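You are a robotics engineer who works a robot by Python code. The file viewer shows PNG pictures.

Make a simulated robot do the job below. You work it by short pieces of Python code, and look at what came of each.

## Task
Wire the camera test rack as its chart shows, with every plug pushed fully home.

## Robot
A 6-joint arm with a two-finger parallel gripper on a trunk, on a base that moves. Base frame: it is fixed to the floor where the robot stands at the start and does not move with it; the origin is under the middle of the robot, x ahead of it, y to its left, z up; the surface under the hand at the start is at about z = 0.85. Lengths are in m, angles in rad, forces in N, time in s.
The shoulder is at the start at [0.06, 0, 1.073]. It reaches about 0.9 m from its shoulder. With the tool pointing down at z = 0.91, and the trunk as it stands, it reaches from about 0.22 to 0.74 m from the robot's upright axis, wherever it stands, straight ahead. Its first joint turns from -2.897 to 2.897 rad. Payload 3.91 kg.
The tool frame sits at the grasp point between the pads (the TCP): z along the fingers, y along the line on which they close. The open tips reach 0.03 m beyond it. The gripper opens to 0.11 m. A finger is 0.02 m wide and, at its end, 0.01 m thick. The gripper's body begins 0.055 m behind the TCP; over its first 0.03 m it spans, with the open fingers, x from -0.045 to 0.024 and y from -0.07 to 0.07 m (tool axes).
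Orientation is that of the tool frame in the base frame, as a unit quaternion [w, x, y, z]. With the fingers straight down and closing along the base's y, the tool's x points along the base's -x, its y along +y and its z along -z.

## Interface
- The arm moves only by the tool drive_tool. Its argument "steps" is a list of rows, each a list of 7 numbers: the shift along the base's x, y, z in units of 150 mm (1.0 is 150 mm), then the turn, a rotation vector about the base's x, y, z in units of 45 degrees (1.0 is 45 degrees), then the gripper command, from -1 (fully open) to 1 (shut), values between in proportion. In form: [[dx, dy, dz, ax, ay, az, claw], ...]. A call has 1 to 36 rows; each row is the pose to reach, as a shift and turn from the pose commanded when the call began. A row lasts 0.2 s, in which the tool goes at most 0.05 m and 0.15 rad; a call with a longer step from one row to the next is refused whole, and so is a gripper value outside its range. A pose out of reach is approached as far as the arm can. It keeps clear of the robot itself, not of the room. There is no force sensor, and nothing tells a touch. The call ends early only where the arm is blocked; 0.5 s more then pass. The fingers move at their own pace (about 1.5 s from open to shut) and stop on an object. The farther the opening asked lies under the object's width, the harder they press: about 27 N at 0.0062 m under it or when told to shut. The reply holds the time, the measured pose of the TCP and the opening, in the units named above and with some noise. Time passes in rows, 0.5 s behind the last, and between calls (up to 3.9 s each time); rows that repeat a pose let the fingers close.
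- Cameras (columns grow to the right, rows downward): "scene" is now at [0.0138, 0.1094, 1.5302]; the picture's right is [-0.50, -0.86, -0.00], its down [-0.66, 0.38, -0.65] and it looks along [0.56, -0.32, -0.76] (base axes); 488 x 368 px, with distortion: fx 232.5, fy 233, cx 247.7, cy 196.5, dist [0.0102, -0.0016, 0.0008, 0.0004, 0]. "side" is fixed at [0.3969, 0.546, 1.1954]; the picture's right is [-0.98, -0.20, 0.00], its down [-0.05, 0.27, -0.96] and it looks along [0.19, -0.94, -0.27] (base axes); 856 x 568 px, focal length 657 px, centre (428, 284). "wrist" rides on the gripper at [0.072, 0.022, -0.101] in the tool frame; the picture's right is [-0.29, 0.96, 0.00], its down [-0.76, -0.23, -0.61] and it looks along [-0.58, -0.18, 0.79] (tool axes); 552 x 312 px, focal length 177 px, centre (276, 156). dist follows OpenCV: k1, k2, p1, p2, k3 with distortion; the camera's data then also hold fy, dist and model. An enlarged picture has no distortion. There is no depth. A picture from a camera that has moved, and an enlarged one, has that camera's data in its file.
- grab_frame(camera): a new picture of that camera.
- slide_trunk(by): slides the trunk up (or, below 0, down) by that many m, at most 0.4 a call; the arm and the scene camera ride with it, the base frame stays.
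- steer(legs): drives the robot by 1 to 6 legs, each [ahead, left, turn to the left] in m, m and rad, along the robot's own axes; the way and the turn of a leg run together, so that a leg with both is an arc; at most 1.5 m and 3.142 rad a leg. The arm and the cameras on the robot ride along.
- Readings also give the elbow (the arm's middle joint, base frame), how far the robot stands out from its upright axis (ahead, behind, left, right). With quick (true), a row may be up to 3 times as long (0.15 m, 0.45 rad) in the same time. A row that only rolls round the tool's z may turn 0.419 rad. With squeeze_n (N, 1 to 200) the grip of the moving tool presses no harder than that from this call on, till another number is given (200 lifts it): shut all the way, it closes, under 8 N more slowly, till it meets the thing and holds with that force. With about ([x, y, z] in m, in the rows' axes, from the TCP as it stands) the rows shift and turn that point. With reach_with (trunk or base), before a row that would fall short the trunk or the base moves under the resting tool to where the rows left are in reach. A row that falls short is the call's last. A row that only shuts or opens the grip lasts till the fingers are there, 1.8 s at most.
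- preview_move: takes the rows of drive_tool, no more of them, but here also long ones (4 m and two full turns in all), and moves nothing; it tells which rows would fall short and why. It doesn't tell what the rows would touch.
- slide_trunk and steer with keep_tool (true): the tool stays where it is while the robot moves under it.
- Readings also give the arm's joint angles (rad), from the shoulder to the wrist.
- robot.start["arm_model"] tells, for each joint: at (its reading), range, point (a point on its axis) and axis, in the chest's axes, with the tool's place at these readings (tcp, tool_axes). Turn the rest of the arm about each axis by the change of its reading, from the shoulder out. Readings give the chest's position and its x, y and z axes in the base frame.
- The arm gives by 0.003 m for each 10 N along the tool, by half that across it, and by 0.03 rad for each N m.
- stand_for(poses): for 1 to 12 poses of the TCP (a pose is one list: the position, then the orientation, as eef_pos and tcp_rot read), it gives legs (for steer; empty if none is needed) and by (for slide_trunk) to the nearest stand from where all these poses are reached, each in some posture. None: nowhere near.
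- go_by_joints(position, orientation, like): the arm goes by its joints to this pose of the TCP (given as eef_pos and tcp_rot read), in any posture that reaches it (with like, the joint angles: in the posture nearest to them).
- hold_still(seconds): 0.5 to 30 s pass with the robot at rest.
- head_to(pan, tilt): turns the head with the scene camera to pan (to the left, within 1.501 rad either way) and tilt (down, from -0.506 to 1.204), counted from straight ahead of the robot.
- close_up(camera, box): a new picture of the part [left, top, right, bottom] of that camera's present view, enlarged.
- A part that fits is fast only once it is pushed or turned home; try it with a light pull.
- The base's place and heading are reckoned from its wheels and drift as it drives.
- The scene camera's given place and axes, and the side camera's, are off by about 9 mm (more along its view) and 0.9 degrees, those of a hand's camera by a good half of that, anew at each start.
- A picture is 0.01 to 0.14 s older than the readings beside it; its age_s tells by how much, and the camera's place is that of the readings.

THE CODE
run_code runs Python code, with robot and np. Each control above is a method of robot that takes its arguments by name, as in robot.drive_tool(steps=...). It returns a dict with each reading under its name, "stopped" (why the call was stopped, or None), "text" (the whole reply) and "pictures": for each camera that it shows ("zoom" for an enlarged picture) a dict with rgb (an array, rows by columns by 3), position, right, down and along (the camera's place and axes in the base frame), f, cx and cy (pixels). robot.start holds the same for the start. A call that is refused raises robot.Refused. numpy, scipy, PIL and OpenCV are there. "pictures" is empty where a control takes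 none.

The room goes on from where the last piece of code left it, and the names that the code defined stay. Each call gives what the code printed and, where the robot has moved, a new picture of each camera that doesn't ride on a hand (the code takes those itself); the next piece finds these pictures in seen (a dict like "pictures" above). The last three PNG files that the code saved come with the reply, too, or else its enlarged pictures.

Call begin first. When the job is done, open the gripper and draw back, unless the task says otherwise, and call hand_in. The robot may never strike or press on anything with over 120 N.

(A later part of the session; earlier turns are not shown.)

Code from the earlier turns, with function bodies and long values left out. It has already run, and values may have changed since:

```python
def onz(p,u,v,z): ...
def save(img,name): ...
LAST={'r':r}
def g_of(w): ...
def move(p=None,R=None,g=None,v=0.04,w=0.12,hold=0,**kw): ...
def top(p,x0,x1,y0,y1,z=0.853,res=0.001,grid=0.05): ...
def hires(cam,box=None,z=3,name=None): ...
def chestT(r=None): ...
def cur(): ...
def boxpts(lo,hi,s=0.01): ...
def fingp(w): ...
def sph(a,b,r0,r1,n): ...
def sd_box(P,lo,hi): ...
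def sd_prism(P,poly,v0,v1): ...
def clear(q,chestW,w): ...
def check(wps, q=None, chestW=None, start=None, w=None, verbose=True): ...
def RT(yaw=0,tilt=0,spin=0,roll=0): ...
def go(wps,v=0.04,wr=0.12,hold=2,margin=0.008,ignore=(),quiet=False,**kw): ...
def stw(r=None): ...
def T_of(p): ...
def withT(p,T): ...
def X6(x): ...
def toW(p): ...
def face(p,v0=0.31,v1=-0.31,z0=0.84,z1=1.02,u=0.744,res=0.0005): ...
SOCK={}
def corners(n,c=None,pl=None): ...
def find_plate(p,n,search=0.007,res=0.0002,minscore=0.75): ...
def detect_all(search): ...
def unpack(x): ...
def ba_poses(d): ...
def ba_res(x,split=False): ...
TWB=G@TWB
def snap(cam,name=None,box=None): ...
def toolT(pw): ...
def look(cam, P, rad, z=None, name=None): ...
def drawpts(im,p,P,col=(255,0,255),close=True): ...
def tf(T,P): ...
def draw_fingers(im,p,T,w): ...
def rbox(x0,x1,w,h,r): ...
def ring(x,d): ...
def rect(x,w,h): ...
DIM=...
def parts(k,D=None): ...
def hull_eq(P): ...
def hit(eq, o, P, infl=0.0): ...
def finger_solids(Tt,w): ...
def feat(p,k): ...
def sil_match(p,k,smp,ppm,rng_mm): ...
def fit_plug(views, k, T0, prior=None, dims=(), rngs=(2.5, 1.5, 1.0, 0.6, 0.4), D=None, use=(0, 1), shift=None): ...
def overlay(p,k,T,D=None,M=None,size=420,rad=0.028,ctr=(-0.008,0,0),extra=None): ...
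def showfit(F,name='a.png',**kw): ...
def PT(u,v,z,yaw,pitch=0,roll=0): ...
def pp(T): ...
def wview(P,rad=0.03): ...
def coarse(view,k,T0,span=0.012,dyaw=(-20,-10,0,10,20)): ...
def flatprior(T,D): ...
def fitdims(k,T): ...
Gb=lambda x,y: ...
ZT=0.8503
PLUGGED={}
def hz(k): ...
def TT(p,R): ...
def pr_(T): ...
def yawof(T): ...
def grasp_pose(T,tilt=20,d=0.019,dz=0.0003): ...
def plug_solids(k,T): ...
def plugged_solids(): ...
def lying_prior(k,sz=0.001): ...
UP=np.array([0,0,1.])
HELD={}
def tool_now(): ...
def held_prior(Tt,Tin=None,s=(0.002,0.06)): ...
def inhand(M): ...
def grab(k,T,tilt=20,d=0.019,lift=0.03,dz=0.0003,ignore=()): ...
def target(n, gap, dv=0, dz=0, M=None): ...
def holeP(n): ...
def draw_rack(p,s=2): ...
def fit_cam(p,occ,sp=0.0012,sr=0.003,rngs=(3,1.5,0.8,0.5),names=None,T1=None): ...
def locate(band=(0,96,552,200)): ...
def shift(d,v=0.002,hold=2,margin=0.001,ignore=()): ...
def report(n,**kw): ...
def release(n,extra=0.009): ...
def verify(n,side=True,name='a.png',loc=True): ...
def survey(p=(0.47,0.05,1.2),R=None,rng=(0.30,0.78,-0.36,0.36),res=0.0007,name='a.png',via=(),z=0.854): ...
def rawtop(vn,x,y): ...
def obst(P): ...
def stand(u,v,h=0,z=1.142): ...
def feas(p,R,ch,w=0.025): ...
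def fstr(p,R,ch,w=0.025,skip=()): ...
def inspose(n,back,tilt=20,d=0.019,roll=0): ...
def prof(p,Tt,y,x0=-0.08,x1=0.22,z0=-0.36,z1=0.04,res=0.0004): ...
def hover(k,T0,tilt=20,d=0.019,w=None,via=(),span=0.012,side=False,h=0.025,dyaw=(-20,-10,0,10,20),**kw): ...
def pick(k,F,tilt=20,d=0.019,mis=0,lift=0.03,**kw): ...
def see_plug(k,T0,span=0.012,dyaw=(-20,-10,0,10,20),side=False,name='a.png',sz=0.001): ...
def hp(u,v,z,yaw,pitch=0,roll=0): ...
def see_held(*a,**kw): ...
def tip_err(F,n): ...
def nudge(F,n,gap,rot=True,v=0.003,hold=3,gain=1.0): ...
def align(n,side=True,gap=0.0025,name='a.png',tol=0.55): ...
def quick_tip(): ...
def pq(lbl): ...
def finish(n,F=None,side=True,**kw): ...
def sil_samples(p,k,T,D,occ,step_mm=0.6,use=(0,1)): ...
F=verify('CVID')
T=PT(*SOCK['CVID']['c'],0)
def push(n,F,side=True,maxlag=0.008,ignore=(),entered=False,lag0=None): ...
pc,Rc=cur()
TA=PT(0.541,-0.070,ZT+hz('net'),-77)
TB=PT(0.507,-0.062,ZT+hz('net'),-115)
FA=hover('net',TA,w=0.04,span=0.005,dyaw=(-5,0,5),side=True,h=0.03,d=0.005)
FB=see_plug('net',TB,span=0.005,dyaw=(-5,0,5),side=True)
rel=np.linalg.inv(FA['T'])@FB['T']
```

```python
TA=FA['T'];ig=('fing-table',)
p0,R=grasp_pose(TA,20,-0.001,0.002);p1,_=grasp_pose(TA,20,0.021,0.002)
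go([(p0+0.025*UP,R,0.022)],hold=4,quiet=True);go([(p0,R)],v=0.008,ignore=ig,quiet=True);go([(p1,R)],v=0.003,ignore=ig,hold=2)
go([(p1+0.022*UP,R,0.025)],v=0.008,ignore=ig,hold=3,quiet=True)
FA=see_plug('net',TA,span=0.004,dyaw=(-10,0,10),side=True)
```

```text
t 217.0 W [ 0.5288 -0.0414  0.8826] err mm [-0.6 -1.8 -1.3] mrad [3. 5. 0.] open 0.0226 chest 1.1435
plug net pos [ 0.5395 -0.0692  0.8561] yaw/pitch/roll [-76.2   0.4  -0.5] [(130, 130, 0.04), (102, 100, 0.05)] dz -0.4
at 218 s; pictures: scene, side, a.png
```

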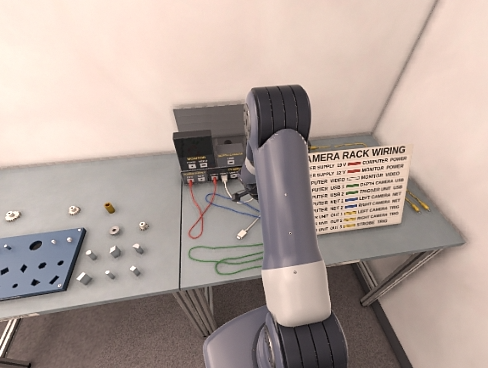

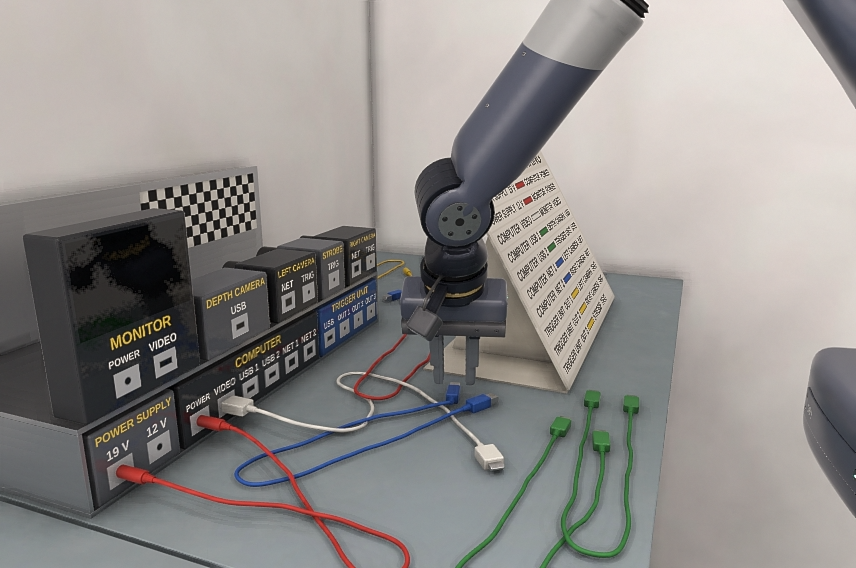

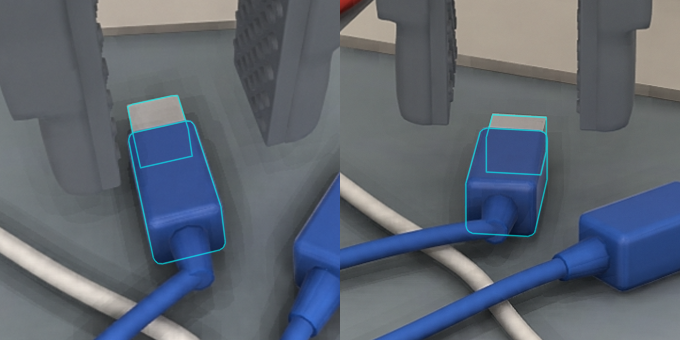

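```python
move(g=g_of(0.0215),hold=3)
pick('net',FA)
p,R=target('NET1',0.008)
go([hp(0.56,-0.04,0.91,-50),hp(0.62,-0.02,0.91,-5),hp(0.69,-0.026,0.90,0),(p,R)],v=0.02,wr=0.1,hold=4)
F=align('NET1',tol=0.7)
```

```text
err before last 5 mm [ 1.5  0.1 -0.5]
t 222.0 W [ 0.5314 -0.0424  0.8831] err mm [-0.  -1.5  0.5] mrad [-4. -3.  5.] open 0.0213 chest 1.1435
err at grasp [ 0.7 -0.6  1.2]
t 223.0 W [ 0.5299 -0.0425  0.8807] err mm [-1.5 -1.6 -1.9] mrad [-3.  0. -4.] open 0.014 chest 1.1435
t 224.3 W [ 0.5306 -0.0417  0.9121] err mm [-0.8 -0.9 -0.5] mrad [-3.  0. -4.] open 0.014 chest 1.1435
t 229.0 W [ 0.691  -0.0282  0.904 ] err mm [ 0.2 -1.5 -0.2] mrad [ 1. -1.  2.] open 0.014 chest 1.1435
held pos [ 0.7191 -0.0276  0.8784] yaw/pitch/roll [ 0.3 -0.1  0. ] [(71, 71, 0.02), (52, 52, 0.03)] cam (258, 258, 0.02) | d 17.7 y -0.0 h -2.9 tilt 20.4 yaw 0.1 roll 0.6 | tool-cmd [-0.  -1.4 -0.6] rep-cmd [-0.  -2.3  0.4]
  tip err [-2.47  0.7   0.52] [ 0.4 -0.2  0.3] [(71, 71, 0.04), (51, 51, 0.05)]
  tip err [-2.79  0.04  0.63] [ 0.4 -0.2  0.2] [(71, 71, 0.04), (51, 51, 0.05)]
at 231 s; pictures: scene, side, a.png
```

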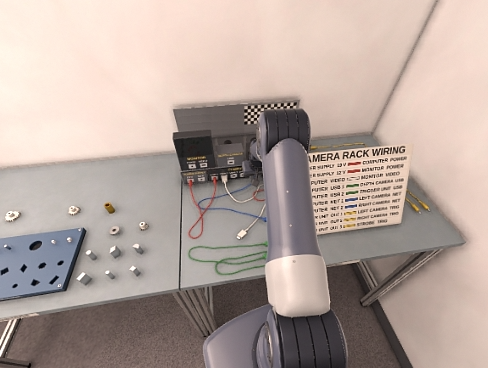

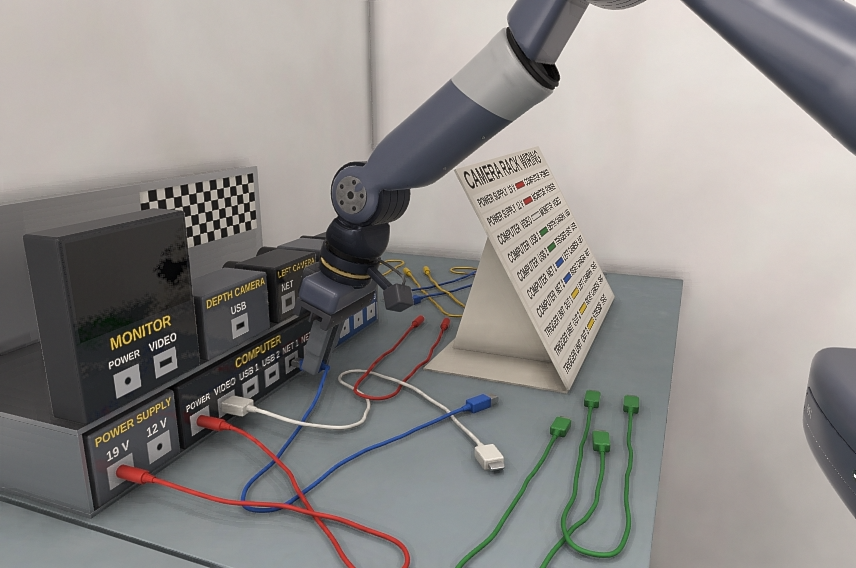

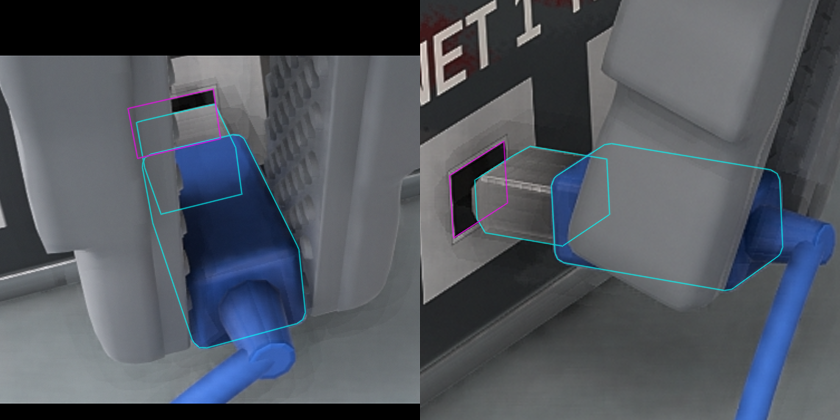

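```python
F=finish('NET1',F)
```

```text
front-face [-9.   0.1 -0.1]  ypr [0.4 0.  0.3] [(71, 71, 0.03), (52, 52, 0.03)] | d 17.7 y -0.0 h -2.9 tilt 20.6 yaw -0.0 roll 0.4 | tool-cmd [-0.8 -0.9 -0.2] open 0.0140
  front-face [-0.3  0.2 -0. ]  ypr [ 0.6 -0.1  0.2] [(70, 70, 0.03), (51, 51, 0.03)] | d 17.7 y -0.0 h -2.9 tilt 20.5 yaw -0.2 roll 0.6 | tool-cmd [ 1.  -1.  -0.2] open 0.0140
  gap/lag mm: -9.0/0.5 -5.9/2.1 -1.7/2.6 -0.5/3.1 -0.3/4.4 -0.2/5.8 -0.3/-1.3
t 243.8 W [ 0.6853 -0.0253  0.9335] err mm [-0.7  0.8  0.4] mrad [2. 1. 4.] open 0.0238 chest 1.1418
NET1 front-face mm [-0.3   0.26  0.1 ] ypr [ 0.7 -0.   0.9] [(113, 106, 0.05), (125, 124, 0.03)] (266, 266, 0.02)
at 244 s; pictures: scene, side, a.png
```

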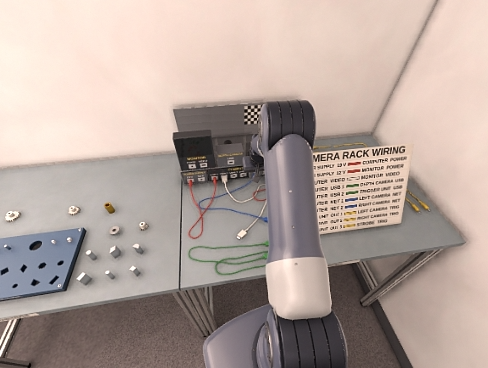

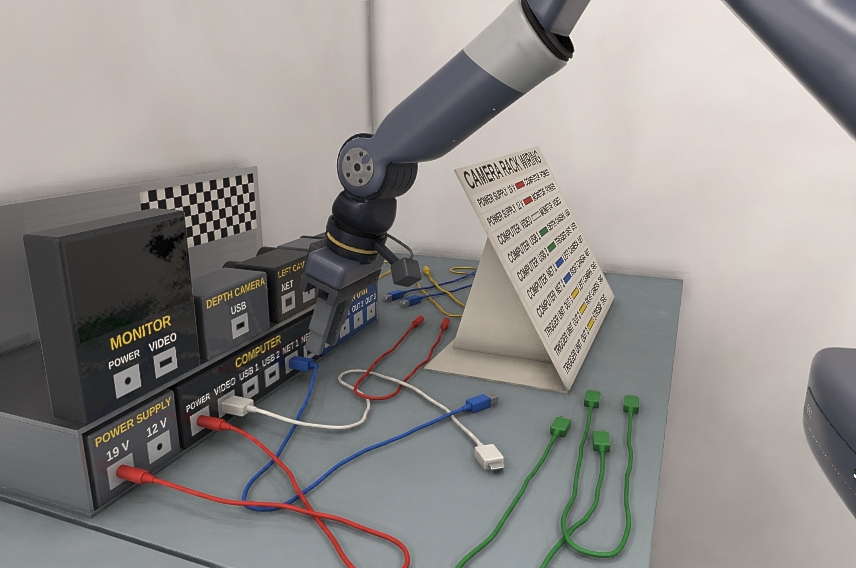

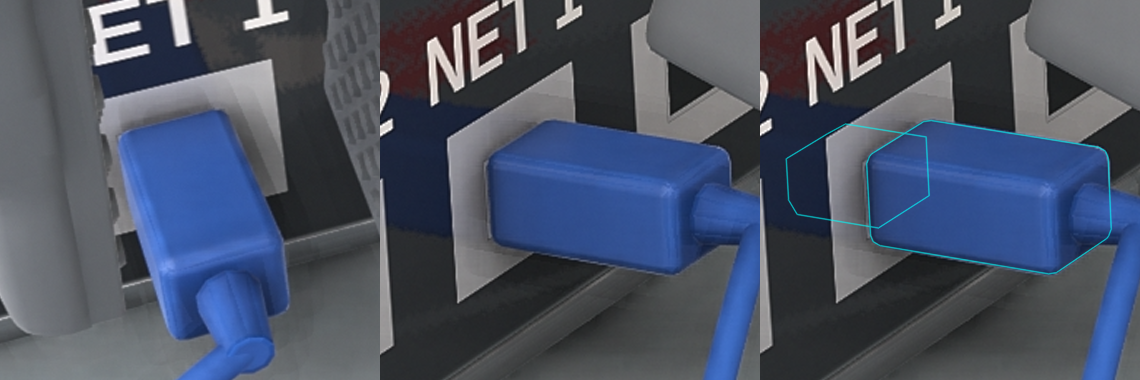

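```python
pc,Rc=cur()
im=survey((0.60,0.0,1.05),RT(0,-6),via=[(pc+[-0.04,0,0.06],Rc)],rng=(0.53,0.76,-0.36,0.2),res=0.0005)
```

```text
at 246 s; pictures: scene, side, a.png
```

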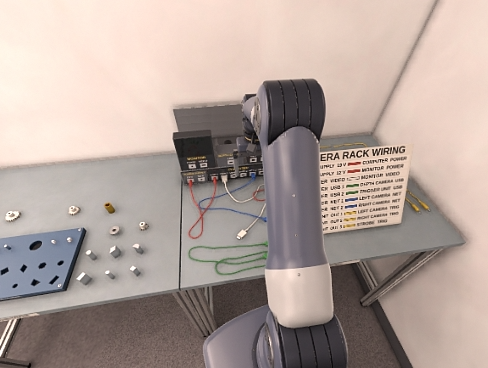

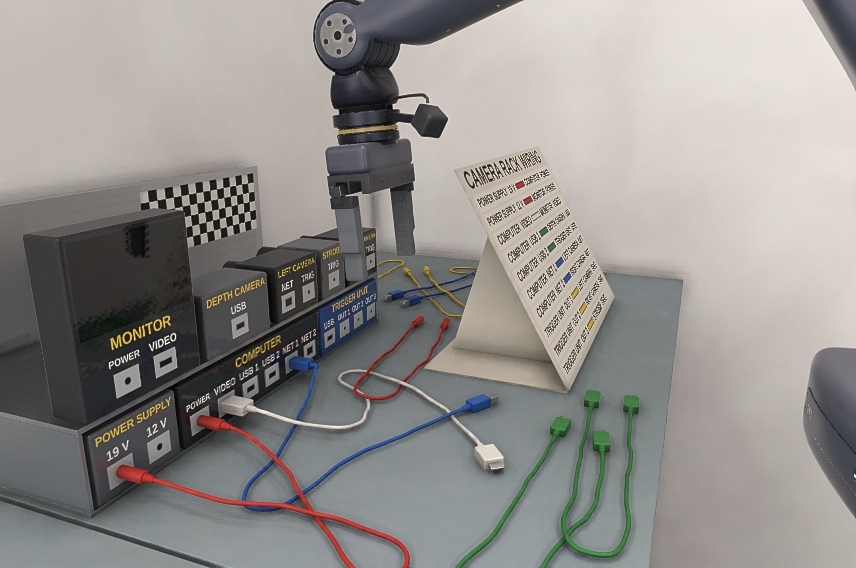

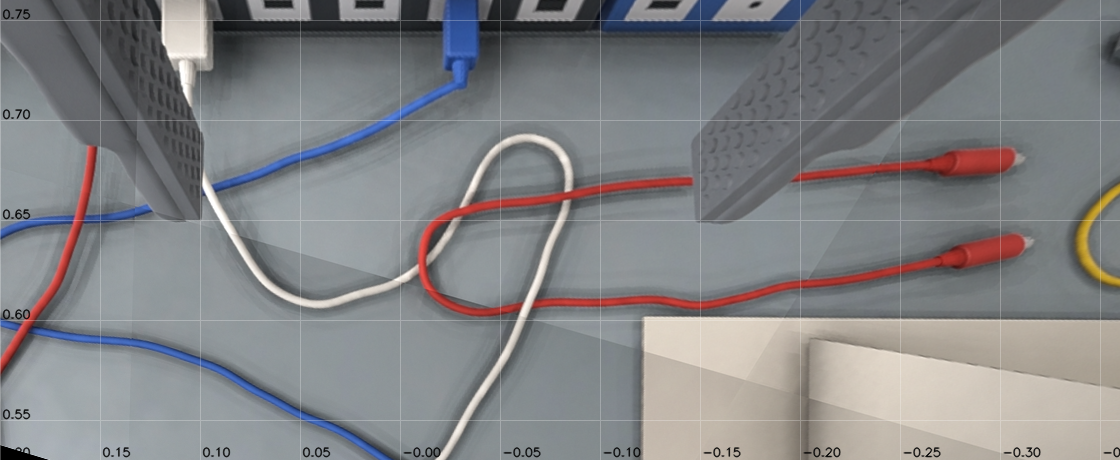

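```python
def cable_pose(u,v,yaw,tilt=0,dz=0.0005,roll=0):
    R=RT(yaw,tilt,0,roll);return np.array([u,v,ZT+0.01*abs(np.sin(np.radians(tilt)))+dz])-0.03*R.as_matrix()[:,2],R
def wlook(P,rad=0.04,name='a.png',marks=None):
    pw=look('wrist',P,rad);im=pw['rgb'].copy()
    for m in (marks or []): drawpts(im,pw,m,(255,255,0))
    im=im[::-1,::-1]
    if name: save(im,name)
    return im
def footprint(p,R,w):
    T=TT(p,R);return [tf(T,[[x,s*y,0.03] for x,y in((-.01,w/2),(.01,w/2),(.01,w/2+.01),(-.01,w/2+.01))]) for s in(1,-1)]
p,R=cable_pose(0.657,-0.055,-80,10)
go([((0.62,-0.03,1.0),R,0.016),(p+0.03*UP,R)],hold=4)
wlook((0.657,-0.055,0.855),marks=footprint(p,R,0.016))
print(check([(p,R)])['worst']['hand-rack'])
```

```text
t 249.6 W [ 0.6569 -0.0497  0.9136] err mm [0.8 0.1 1.5] mrad [-1.  3.  4.] open 0.0156 chest 1.1418
  check: ikerr 0.0000 dq 0.03 lim 0.85 {'fing-table': 1, 'hand-rack': 12, 'arm-rack': 50} q [ 0.24  1.21  0.96 -0.21  0.94  1.46]
0.011536477918373755
at 250 s; pictures: scene, side, a.png
```

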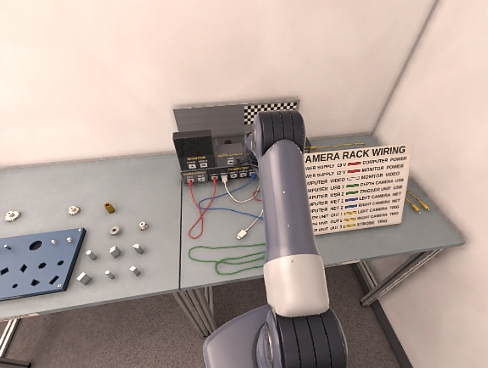

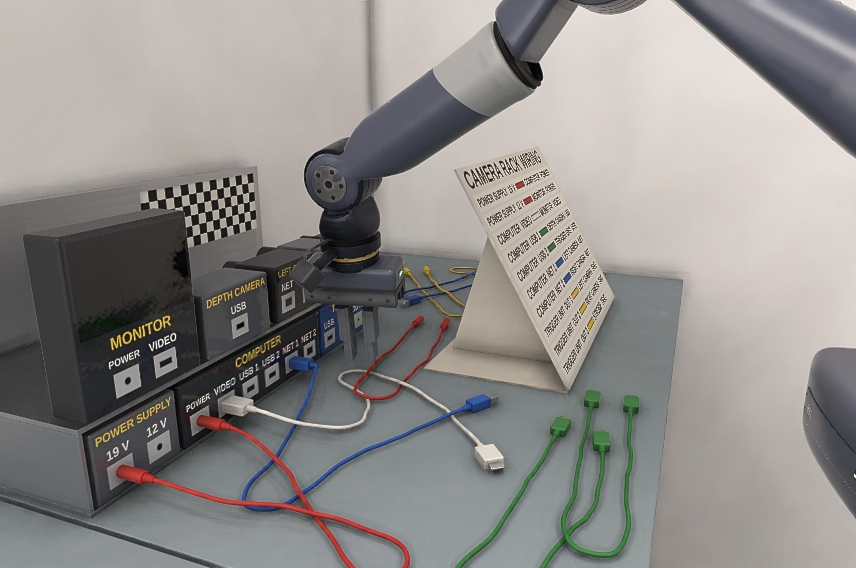

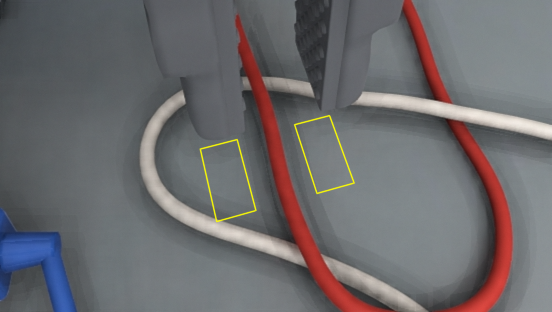

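```python
ig=('fing-table',)
p,R=cable_pose(0.657,-0.0585,-80,10,dz=0.001)
go([(p+0.012*UP,R),(p,R)],v=0.006,ignore=ig,quiet=True);move(g=1.0,hold=2);stw()
go([(p+[-0.004,0.01,0.04],R)],v=0.012,ignore=ig,quiet=True)
go([(p+[-0.035,0.185,0.04],R)],v=0.015,hold=2)
save(snap('side',box=[200,270,520,480])['rgb'],'a.png')
```

```text
t 252.4 W [ 0.6543 -0.0563  0.883 ] err mm [-1.8 -3.   0.4] mrad [-1.  3.  4.] open 0.003 chest 1.1418
t 256.6 W [0.6208 0.1302 0.9226] err mm [-0.3 -1.5  0.1] mrad [-2.  4.  4.] open 0.003 chest 1.143
at 257 s; pictures: scene, side, a.png
```

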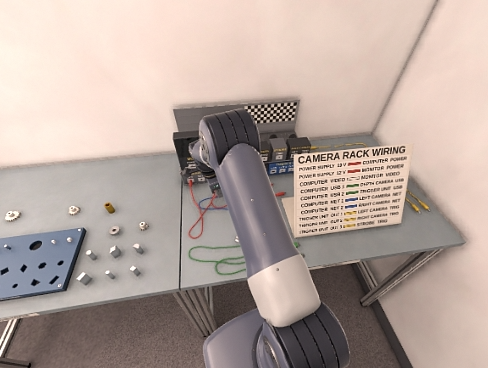

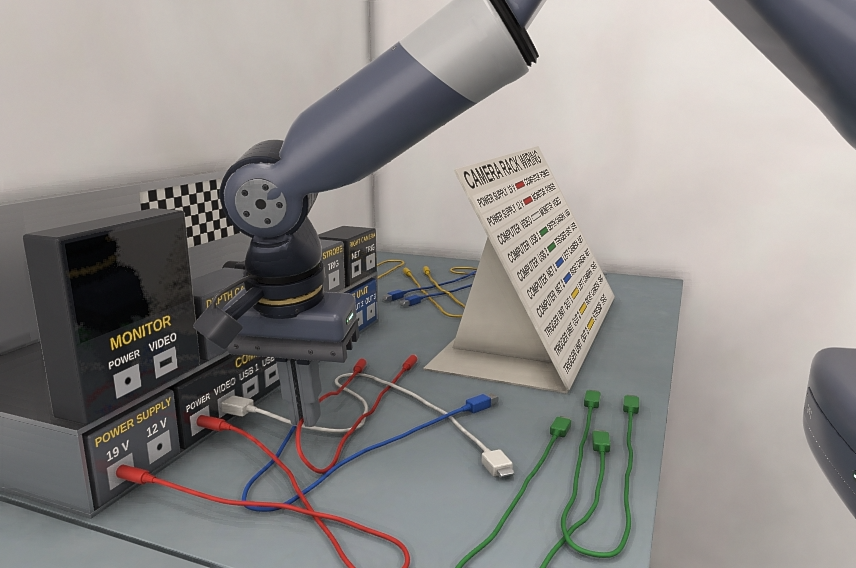

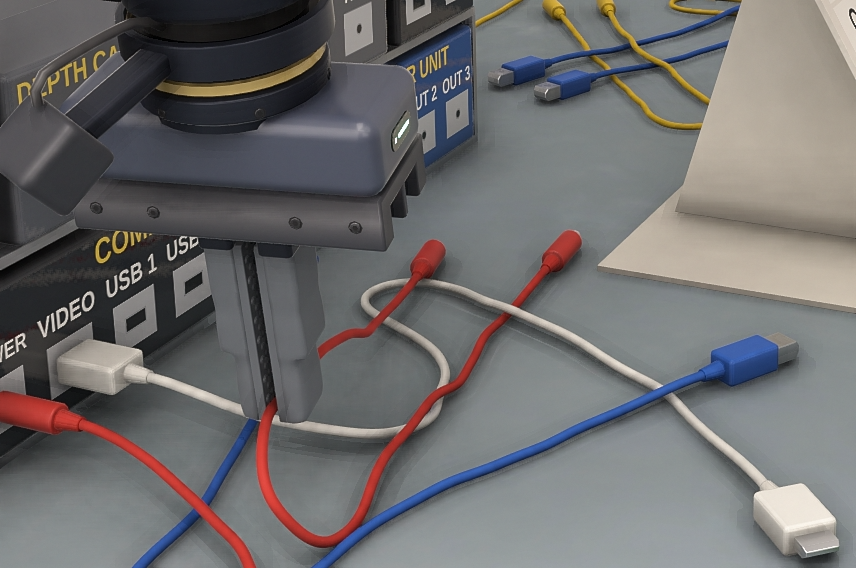

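```python
pc,Rc=cur();go([(pc-[0,0,0.025],Rc)],v=0.01,quiet=True);move(g=g_of(0.02),hold=3);go([(pc+[0,0,0.03],Rc)],quiet=True)
go([((0.635,-0.03,0.96),RT(-65,15),0.05)],hold=3,quiet=True)
ps=toW(snap('side'))
P1=onz(ps,363,361,0.856);P2=onz(ps,413,358,0.856);print(P1,P2)
F1=see_plug('dc',PT(*P1,-75),span=0.015);F2=see_plug('dc',PT(*P2,-75),span=0.015)
save(np.hstack([F1['img'],F2['img']]),'a.png')
for F_ in (F1,F2):
    for m in (0,10,20): print(m,fstr(*grasp_pose(F_['T']@PT(-0.019,0,0,m)@PT(0.019,0,0,0)),TWB@chestT()),end=' | ')
    print()
```

```text
[ 0.6832 -0.1079  0.856 ] [ 0.6249 -0.1427  0.856 ]
plug dc pos [ 0.6854 -0.1089  0.8555] yaw/pitch/roll [-71.8   1.2   0. ] [(109, 109, 0.03)] dz -0.4
plug dc pos [ 0.628  -0.1382  0.8552] yaw/pitch/roll [-83.9  -0.3   0. ] [(93, 93, 0.03)] dz -1.1
0   -5R 0.9 | 10    0R 0.8 | 20    8R 0.7 | 
0    2f 0.8 | 10    2f 0.8 | 20    0f 0.7 |
at 262 s; pictures: scene, side, a.png
```

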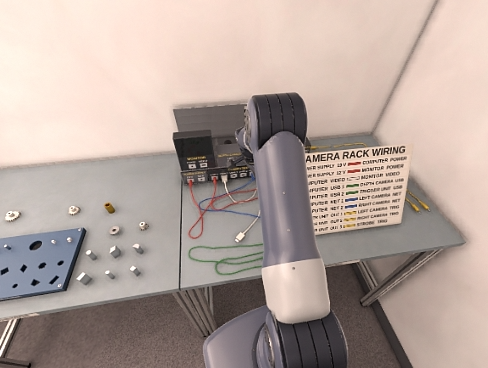

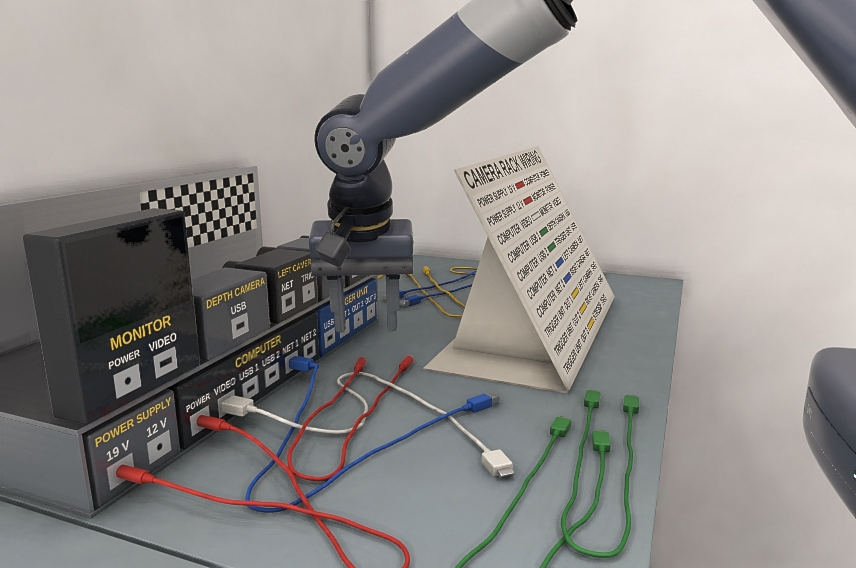

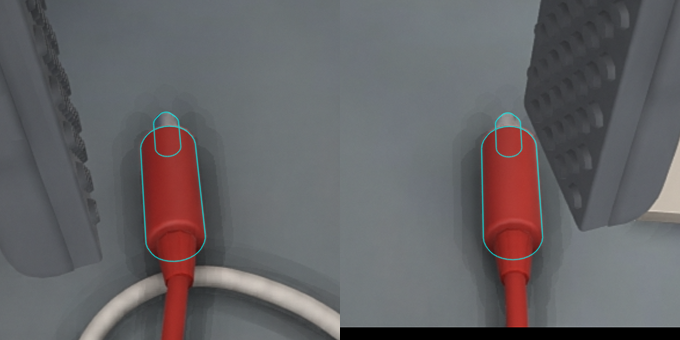

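```python
T2=F1['T']@PT(-0.019,0,0,22)@PT(0.019,0,0,0);p,R=grasp_pose(T2)
go([(p+0.04*UP,R,0.025),(p+0.025*UP,R)],hold=3,margin=0.005,quiet=True)
F1=see_plug('dc',F1['T'],span=0,name=None)
pick('dc',F1,mis=22)
F=see_held(rack=True,name=None);HELD['M']=F['M']
p,R=target('12V',0.010)
go([hp(0.665,-0.06,0.92,-40),hp(0.64,0.05,0.93,-10),hp(0.66,0.1985,0.92,0),hp(0.70,0.1985,0.90,0),(p,R)],v=0.02,wr=0.1,hold=4,margin=0.005)
F=align('12V',tol=0.7)
```

```text
plug dc pos [ 0.6848 -0.1081  0.8554] yaw/pitch/roll [-71.8   1.   -0. ] [(112, 112, 0.03)] dz -0.6
err before last 5 mm [ 0.7 -1.2 -0.2]
t 265.9 W [ 0.6727 -0.0824  0.8829] err mm [ 0.9 -1.   0.6] mrad [-0.  1. -4.] open 0.0249 chest 1.143
err at grasp [-0.2 -0.7  1.3]
t 267.1 W [ 0.6727 -0.0821  0.8831] err mm [ 0.9 -0.7  0.8] mrad [-0.  1. -4.] open 0.0104 chest 1.143
t 268.4 W [ 0.6724 -0.0834  0.9114] err mm [ 0.6 -2.  -0.9] mrad [-0.  1. -4.] open 0.0104 chest 1.143
held pos [ 0.6917 -0.1055  0.8862] yaw/pitch/roll [-50.2   2.   -0.1] [(18, 18, 0.03), (33, 32, 0.06)] cam (65, 65, 0.02) | d 19.9 y -0.1 h -2.9 tilt 22.0 yaw 0.3 roll 0.0 | tool-cmd [ 0.5 -0.8 -0.2] rep-cmd [ 0.7 -1.3  1. ]
t 274.0 W [0.6907 0.1991 0.9017] err mm [-0.1  0.7 -0.3] mrad [ 0.  1. -1.] open 0.0104 chest 1.1421
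held pos [0.7214 0.1983 0.8766] yaw/pitch/roll [-0.   0.   0.1] [(20, 20, 0.03), (27, 27, 0.02)] cam (139, 139, 0.02) | d 20.0 y -0.0 h -2.8 tilt 21.9 yaw 0.2 roll -0.0 | tool-cmd [-0.5 -0.2 -0.4] rep-cmd [-0.6  0.2 -0.3]
  tip err [-2.36 -0.84  0.82] [0.1 0.1 0.1] [(20, 20, 0.03), (26, 26, 0.02)]
  tip err [-2.56 -0.01 -0.2 ] [0.  0.2 0.1] [(20, 20, 0.04), (26, 26, 0.03)]
at 276 s; pictures: scene, side, a.png
```

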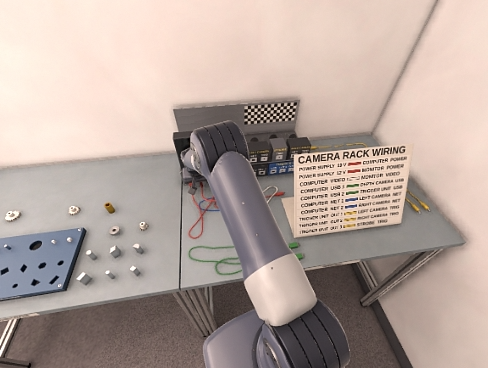

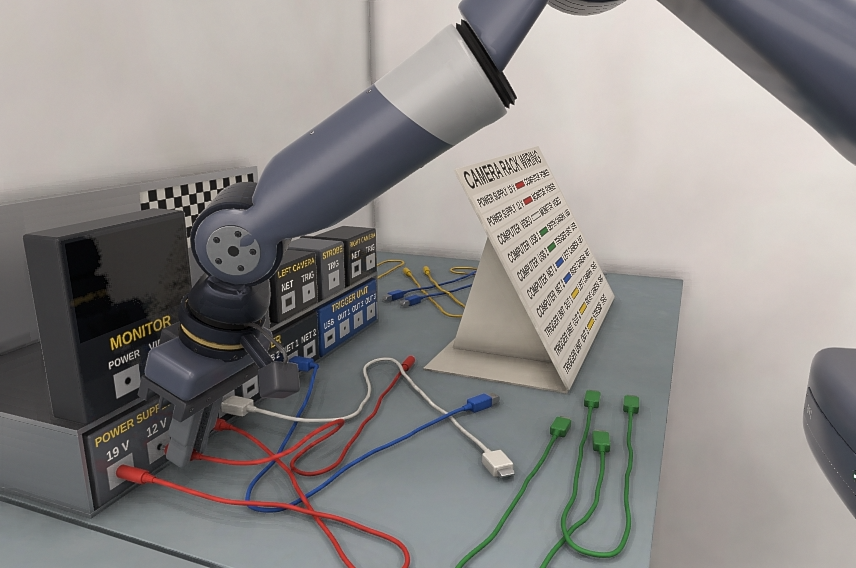

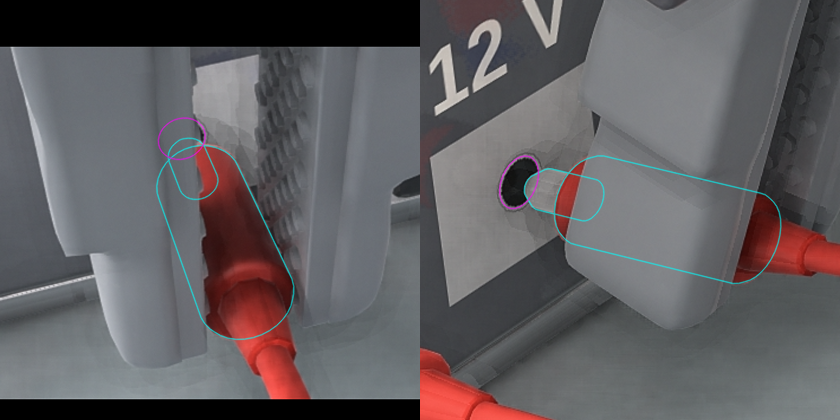

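```python
F=finish('12V',F);a=F['img']
pc,Rc=cur();ps=toW(snap('side'));P=onz(ps,503,467,0.856);print(P)
F=hover('vid',PT(*P,135),via=[(pc+[-0.05,0,0.04],Rc),((0.55,0.12,0.98),RT(70,15))],side=True,w=0.033)
save(a,'b.png')
```

```text
front-face [-5.6  0.2  0.1]  ypr [-0.1  0.3  0. ] [(20, 20, 0.05), (27, 27, 0.03)] | d 20.0 y -0.1 h -2.9 tilt 22.0 yaw 0.2 roll -0.0 | tool-cmd [-1.8 -0.8  0.1] open 0.0104
  front-face [0.5 0.4 0.3]  ypr [ 0.5 -1.3  0.1] [(18, 18, 0.03), (10, 10, 0.03)] | d 19.4 y -0.1 h -3.1 tilt 20.8 yaw -0.3 roll 0.0 | tool-cmd [ 1.1 -0.9 -0.5] open 0.0104
  gap/lag mm: -5.6/1.5 -3.7/3.7 0.5/2.7 0.5/4.1 0.6/5.3 0.5/-1.5
t 287.7 W [0.6841 0.1973 0.9316] err mm [ 0.2 -2.  -1.1] mrad [ 0.  3. -3.] open 0.0203 chest 1.1429
12V front-face mm [0.42 0.28 0.21] ypr [ 0.4 -0.4  0. ] [(56, 56, 0.04), (88, 86, 0.04)] (294, 294, 0.03)
[0.436  0.0769 0.856 ]
plug vid pos [0.4339 0.0814 0.8555] yaw/pitch/roll [132.1   0.2   0.7] [(159, 154, 0.04), (155, 150, 0.03)] dz -0.5
at 293 s; pictures: scene, side, a.png, b.png
```

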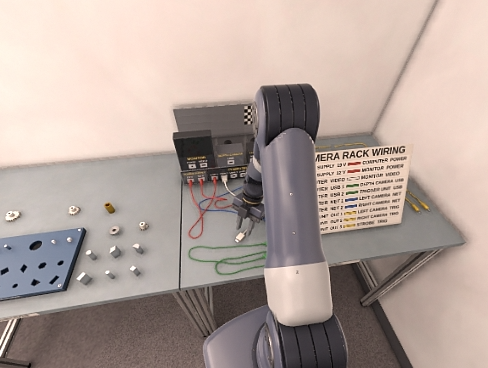

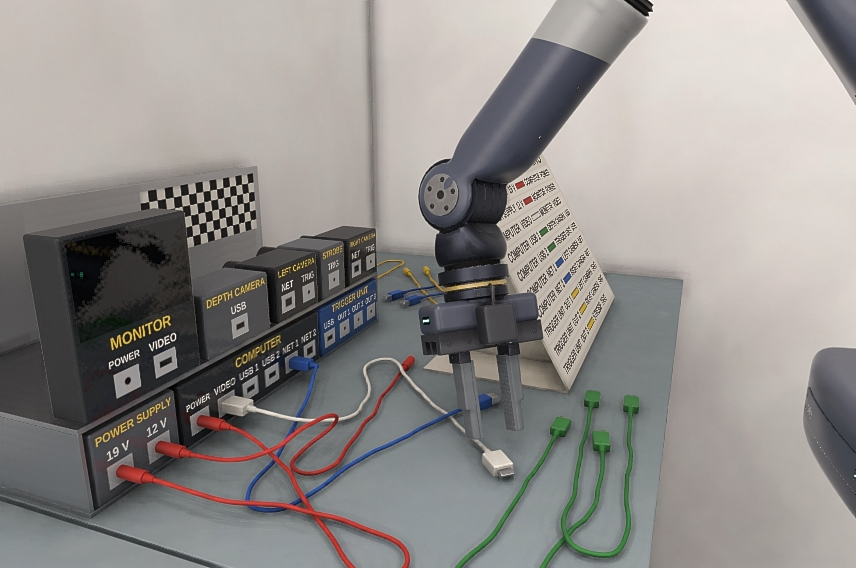

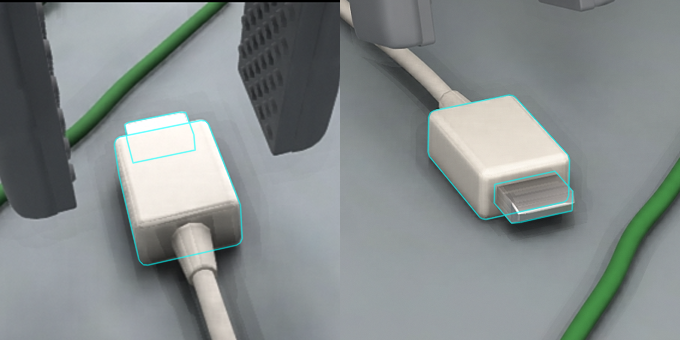

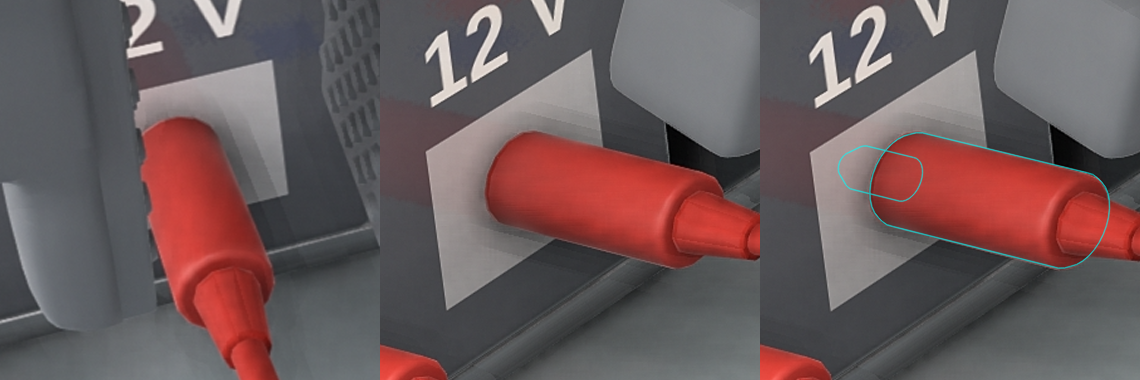

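```python
_locate=locate
def locate(band=None):
    return _locate(band or ((0,0,552,208) if cur()[0][2]>0.945 else (0,96,552,200)))
pick('vid',F)
F=see_held(rack=False,name=None);HELD['M']=F['M']
p,R=target('MVID',0.010)
go([hp(0.44,0.13,0.91,100),hp(0.49,0.18,0.925,50),hp(0.58,0.19,0.95,5),hp(0.68,0.1785,0.958,0),(p,R)],v=0.015,wr=0.1,hold=4)
F=align('MVID',tol=0.7)
```

```text
err before last 5 mm [ 1.2 -3.5  1.3]
t 296.4 W [0.4529 0.0586 0.8811] err mm [ 0.2 -2.6 -0.2] mrad [-3. -1. -3.] open 0.0336 chest 1.1429
err at grasp [-0.7 -1.8 -1. ]
t 297.6 W [0.4529 0.0591 0.8811] err mm [ 0.2 -2.1 -0.2] mrad [-2. -1. -1.] open 0.0197 chest 1.1429
t 298.9 W [0.4527 0.0579 0.9127] err mm [-0.  -3.2  1.4] mrad [-1. -2. -1.] open 0.0197 chest 1.1429
held pos [0.4338 0.0802 0.8878] yaw/pitch/roll [130.8  -2.9  -0.4] [(47, 43, 0.03), (99, 87, 0.06)] cam None | d 19.4 y -0.0 h -2.3 tilt 17.0 yaw 1.3 roll 0.5 | tool-cmd [ 0.5 -3.1  1.4] rep-cmd [ 0.5 -3.1  1.4]
t 306.5 W [0.6917 0.1752 0.982 ] err mm [-1.6 -2.8 -0.4] mrad [-4.  4.  0.] open 0.0197 chest 1.1429
held pos [0.7212 0.1762 0.9562] yaw/pitch/roll [ 0.8  2.4 -1. ] [(75, 73, 0.06), (75, 67, 0.07)] cam (544, 540, 0.03) | d 20.2 y -0.2 h -3.1 tilt 19.2 yaw 0.4 roll 1.4 | tool-cmd [-1.1 -2.8  0.3] rep-cmd [-1.3 -3.1 -1.1]
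  tip err [-1.32  1.79 -0.01] [-0.3 -0.1  0.3] [(93, 91, 0.07), (68, 64, 0.06)]
  tip err [-2.11  1.08  0.18] [-0.3 -0.1  0.6] [(92, 89, 0.07), (63, 58, 0.06)]
  tip err [-2.81  0.52  0.29] [-0.1 -0.   0.4] [(93, 91, 0.07), (44, 43, 0.08)]
at 310 s; pictures: scene, side, a.png
```

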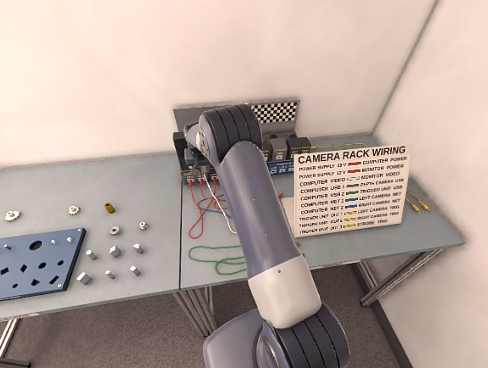

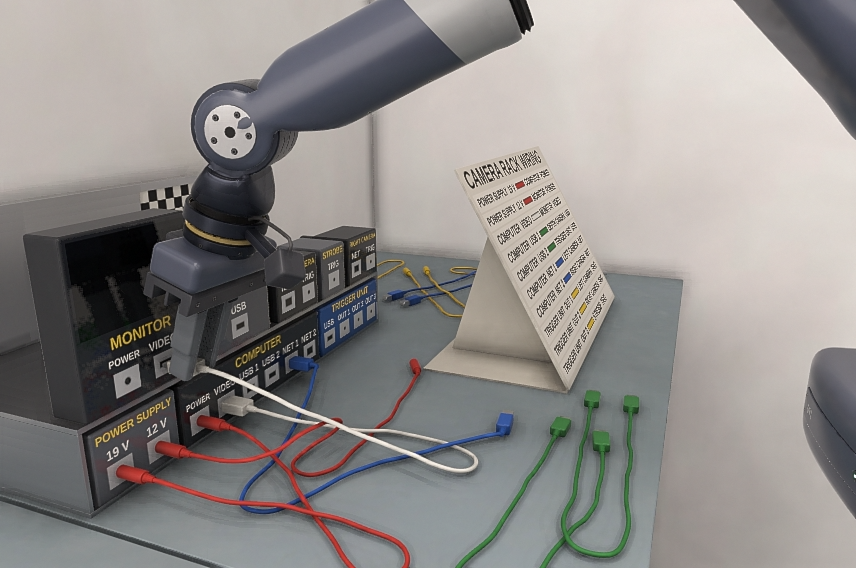

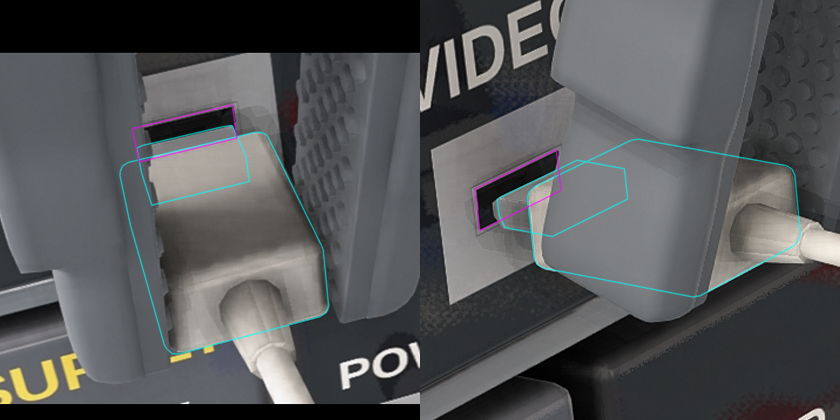

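```python
F=finish('MVID',F)
if 'MVID' in PLUGGED:
    save(F['img'],'b.png');pc,Rc=cur();ps=toW(snap('side'));P=onz(ps,413,361,0.856);print(P)
    go([(pc+[-0.04,0,0.02],Rc),((0.62,-0.04,0.98),RT(-60,15),0.04),((0.615,-0.07,0.93),RT(-70,20))],hold=3,quiet=True)
    F=see_plug('dc',PT(*P,-70),span=0.015,side=True)
    for m in (-10,0,10,20): print(m,fstr(*grasp_pose(F['T']@PT(-0.019,0,0,m)@PT(0.019,0,0,0)),TWB@chestT(),w=0.021),end=' | ')
```

```text
front-face [-6.8  0.4  0.6]  ypr [-0.4 -0.2  0.5] [(71, 70, 0.03), (35, 35, 0.06)] | d 20.0 y -0.3 h -3.2 tilt 18.9 yaw 1.0 roll 0.9 | tool-cmd [-2.  -0.4  0.6] open 0.0197
  front-face [-0.5 -0.1  0.4]  ypr [-0.5 -0.6  0.3] [(87, 87, 0.04), (40, 40, 0.05)] | d 20.1 y -0.2 h -3.1 tilt 18.9 yaw 1.1 roll 1.2 | tool-cmd [ 1.7 -0.7  0.3] open 0.0197
  gap/lag mm: -6.8/2.2 -4.4/4.8 -0.5/4.5 -0.4/6.0 -0.5/-1.4
t 320.2 W [0.6834 0.1759 1.012 ] err mm [-0.3 -1.9  0. ] mrad [-4.  2.  2.] open 0.0299 chest 1.1424
MVID front-face mm [-0.44  0.03  0.35] ypr [ 1.  -0.4  1. ] [(112, 108, 0.03), (94, 94, 0.04)] (615, 615, 0.03)
[ 0.6207 -0.133   0.856 ]
plug dc pos [ 0.6193 -0.1296  0.856 ] yaw/pitch/roll [-58.2  -0.2   0. ] [(114, 114, 0.03), (85, 85, 0.03)] dz -0.2
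-10   -1f 0.7 | 0   -1f 0.6 | 10   -1f 0.5 | 20   -4f 0.4 |
at 324 s; pictures: scene, side, b.png, a.png
```

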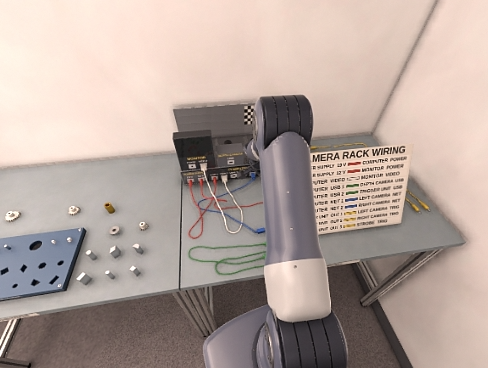

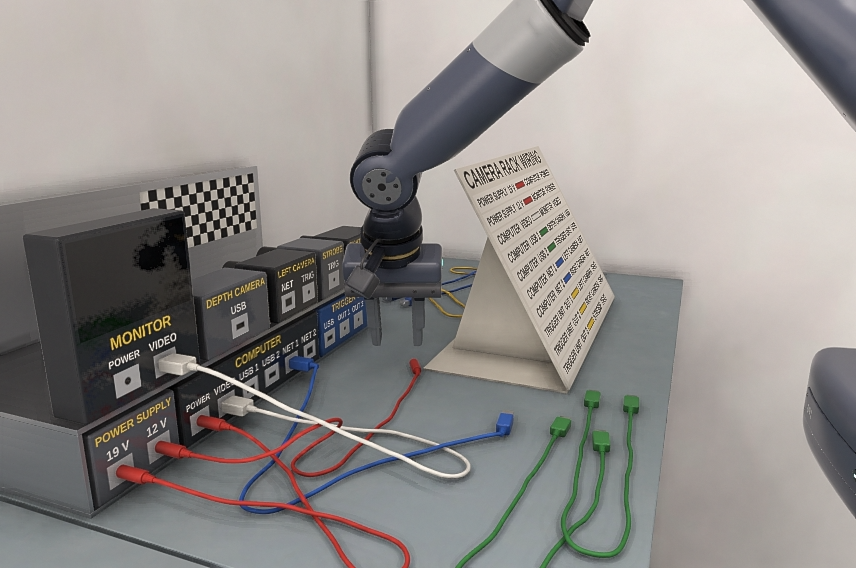

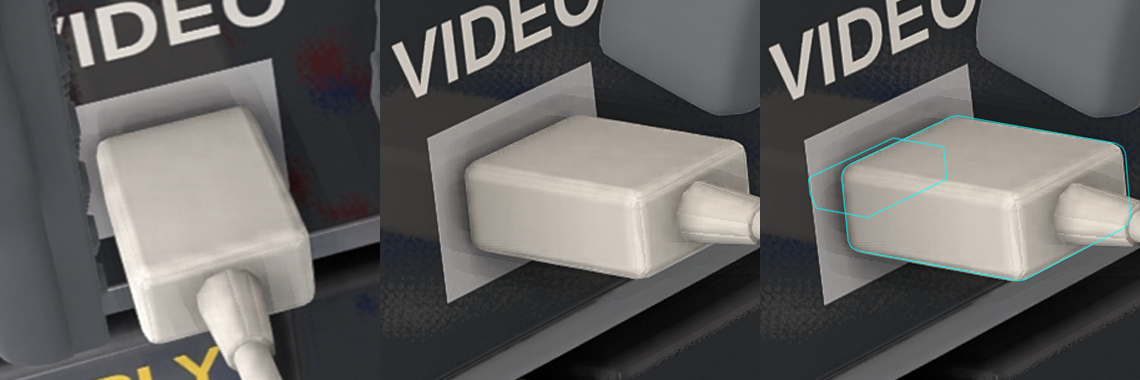

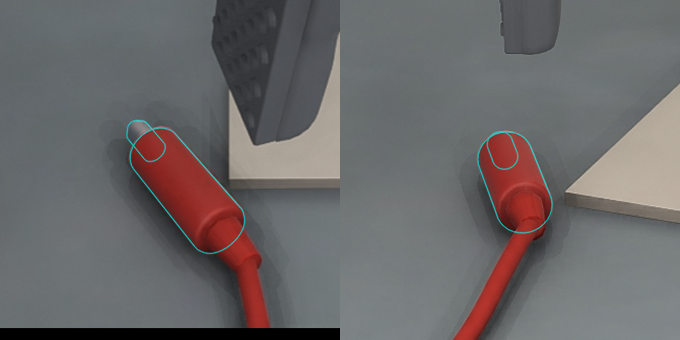

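```python
go([((0.60,-0.04,0.95),RT(-85,5),0.03)],hold=3,quiet=True)
pw=toW(hires('wrist',[92,0,460,208],3));save(top(pw,0.52,0.70,-0.16,0.10,z=0.853,res=0.0004,grid=0.02),'a.png')
```

```text
at 325 s; pictures: scene, side, a.png
```

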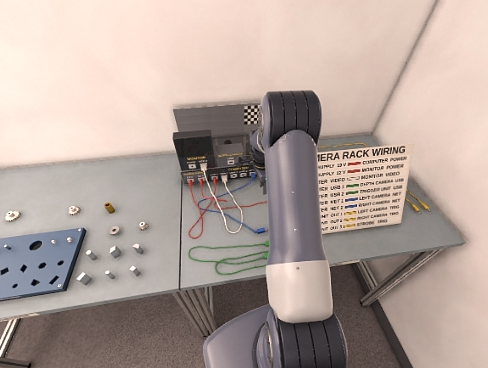

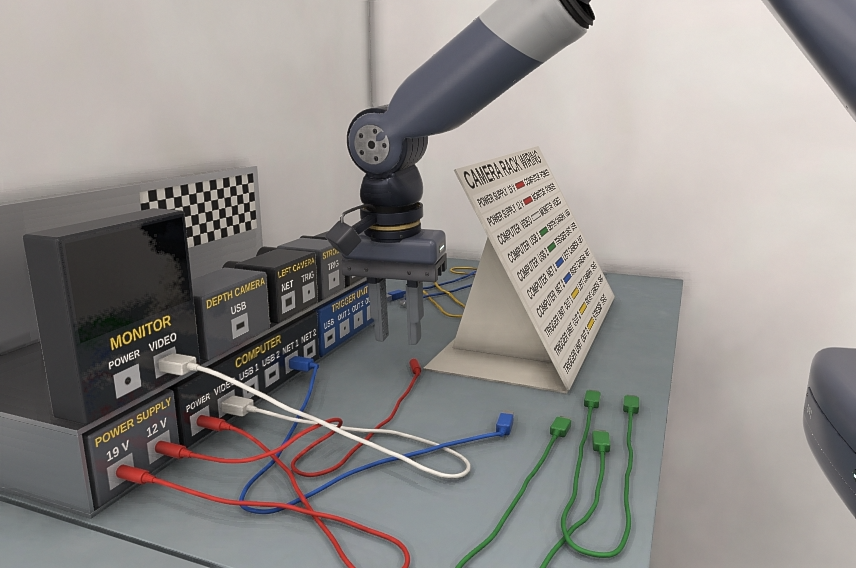

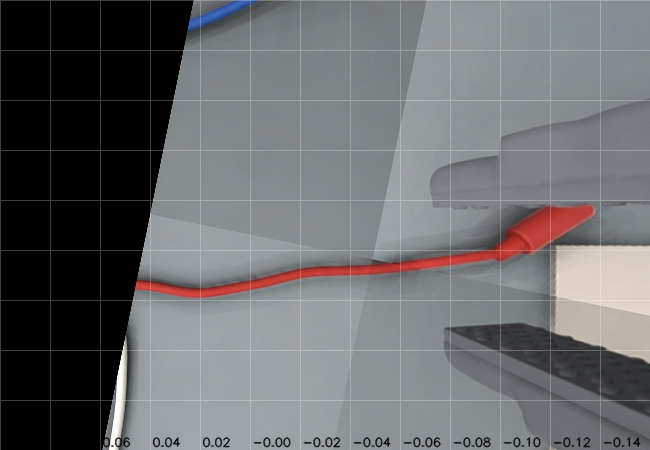

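```python
def pinch(u,v,yaw,tilt=5,w=0.018,via=(),dz=0.0003,h=0.03,margin=0.004):
    p,R=cable_pose(u,v,yaw,tilt,dz=dz)
    go(list(via)+[(p+h*UP,R,w)],hold=3,quiet=True,margin=margin);go([(p+0.008*UP,R),(p,R)],v=0.006,ignore=('fing-table',),quiet=True,margin=margin);move(g=1.0,hold=2);print('pinch opening',LAST['r']['opening']);return p,R
def unpinch(w=0.018,up=0.03):
    move(g=g_of(w),hold=3);pc,Rc=cur();go([(pc+up*UP,Rc)],v=0.01,quiet=True,ignore=('fing-table',),margin=0.003)
p,R=pinch(0.596,-0.08,-83)
p2,R2=cable_pose(0.615,-0.02,-75,5,dz=0.002)
go([(p+0.006*UP,R),(p2+0.005*UP,R2),(p2,R2)],v=0.008,ignore=('fing-table',),quiet=True);unpinch()
F=hover('dc',PT(0.635,-0.07,0.856,-55),side=True,span=0.02)
```

```text
pinch opening 0.0024
plug dc pos [ 0.618  -0.0529  0.8564] yaw/pitch/roll [-90.5  -0.5   0. ] [(21, 17, 0.09), (17, 15, 0.08)] dz 0.0
at 336 s; pictures: scene, side, a.png
```

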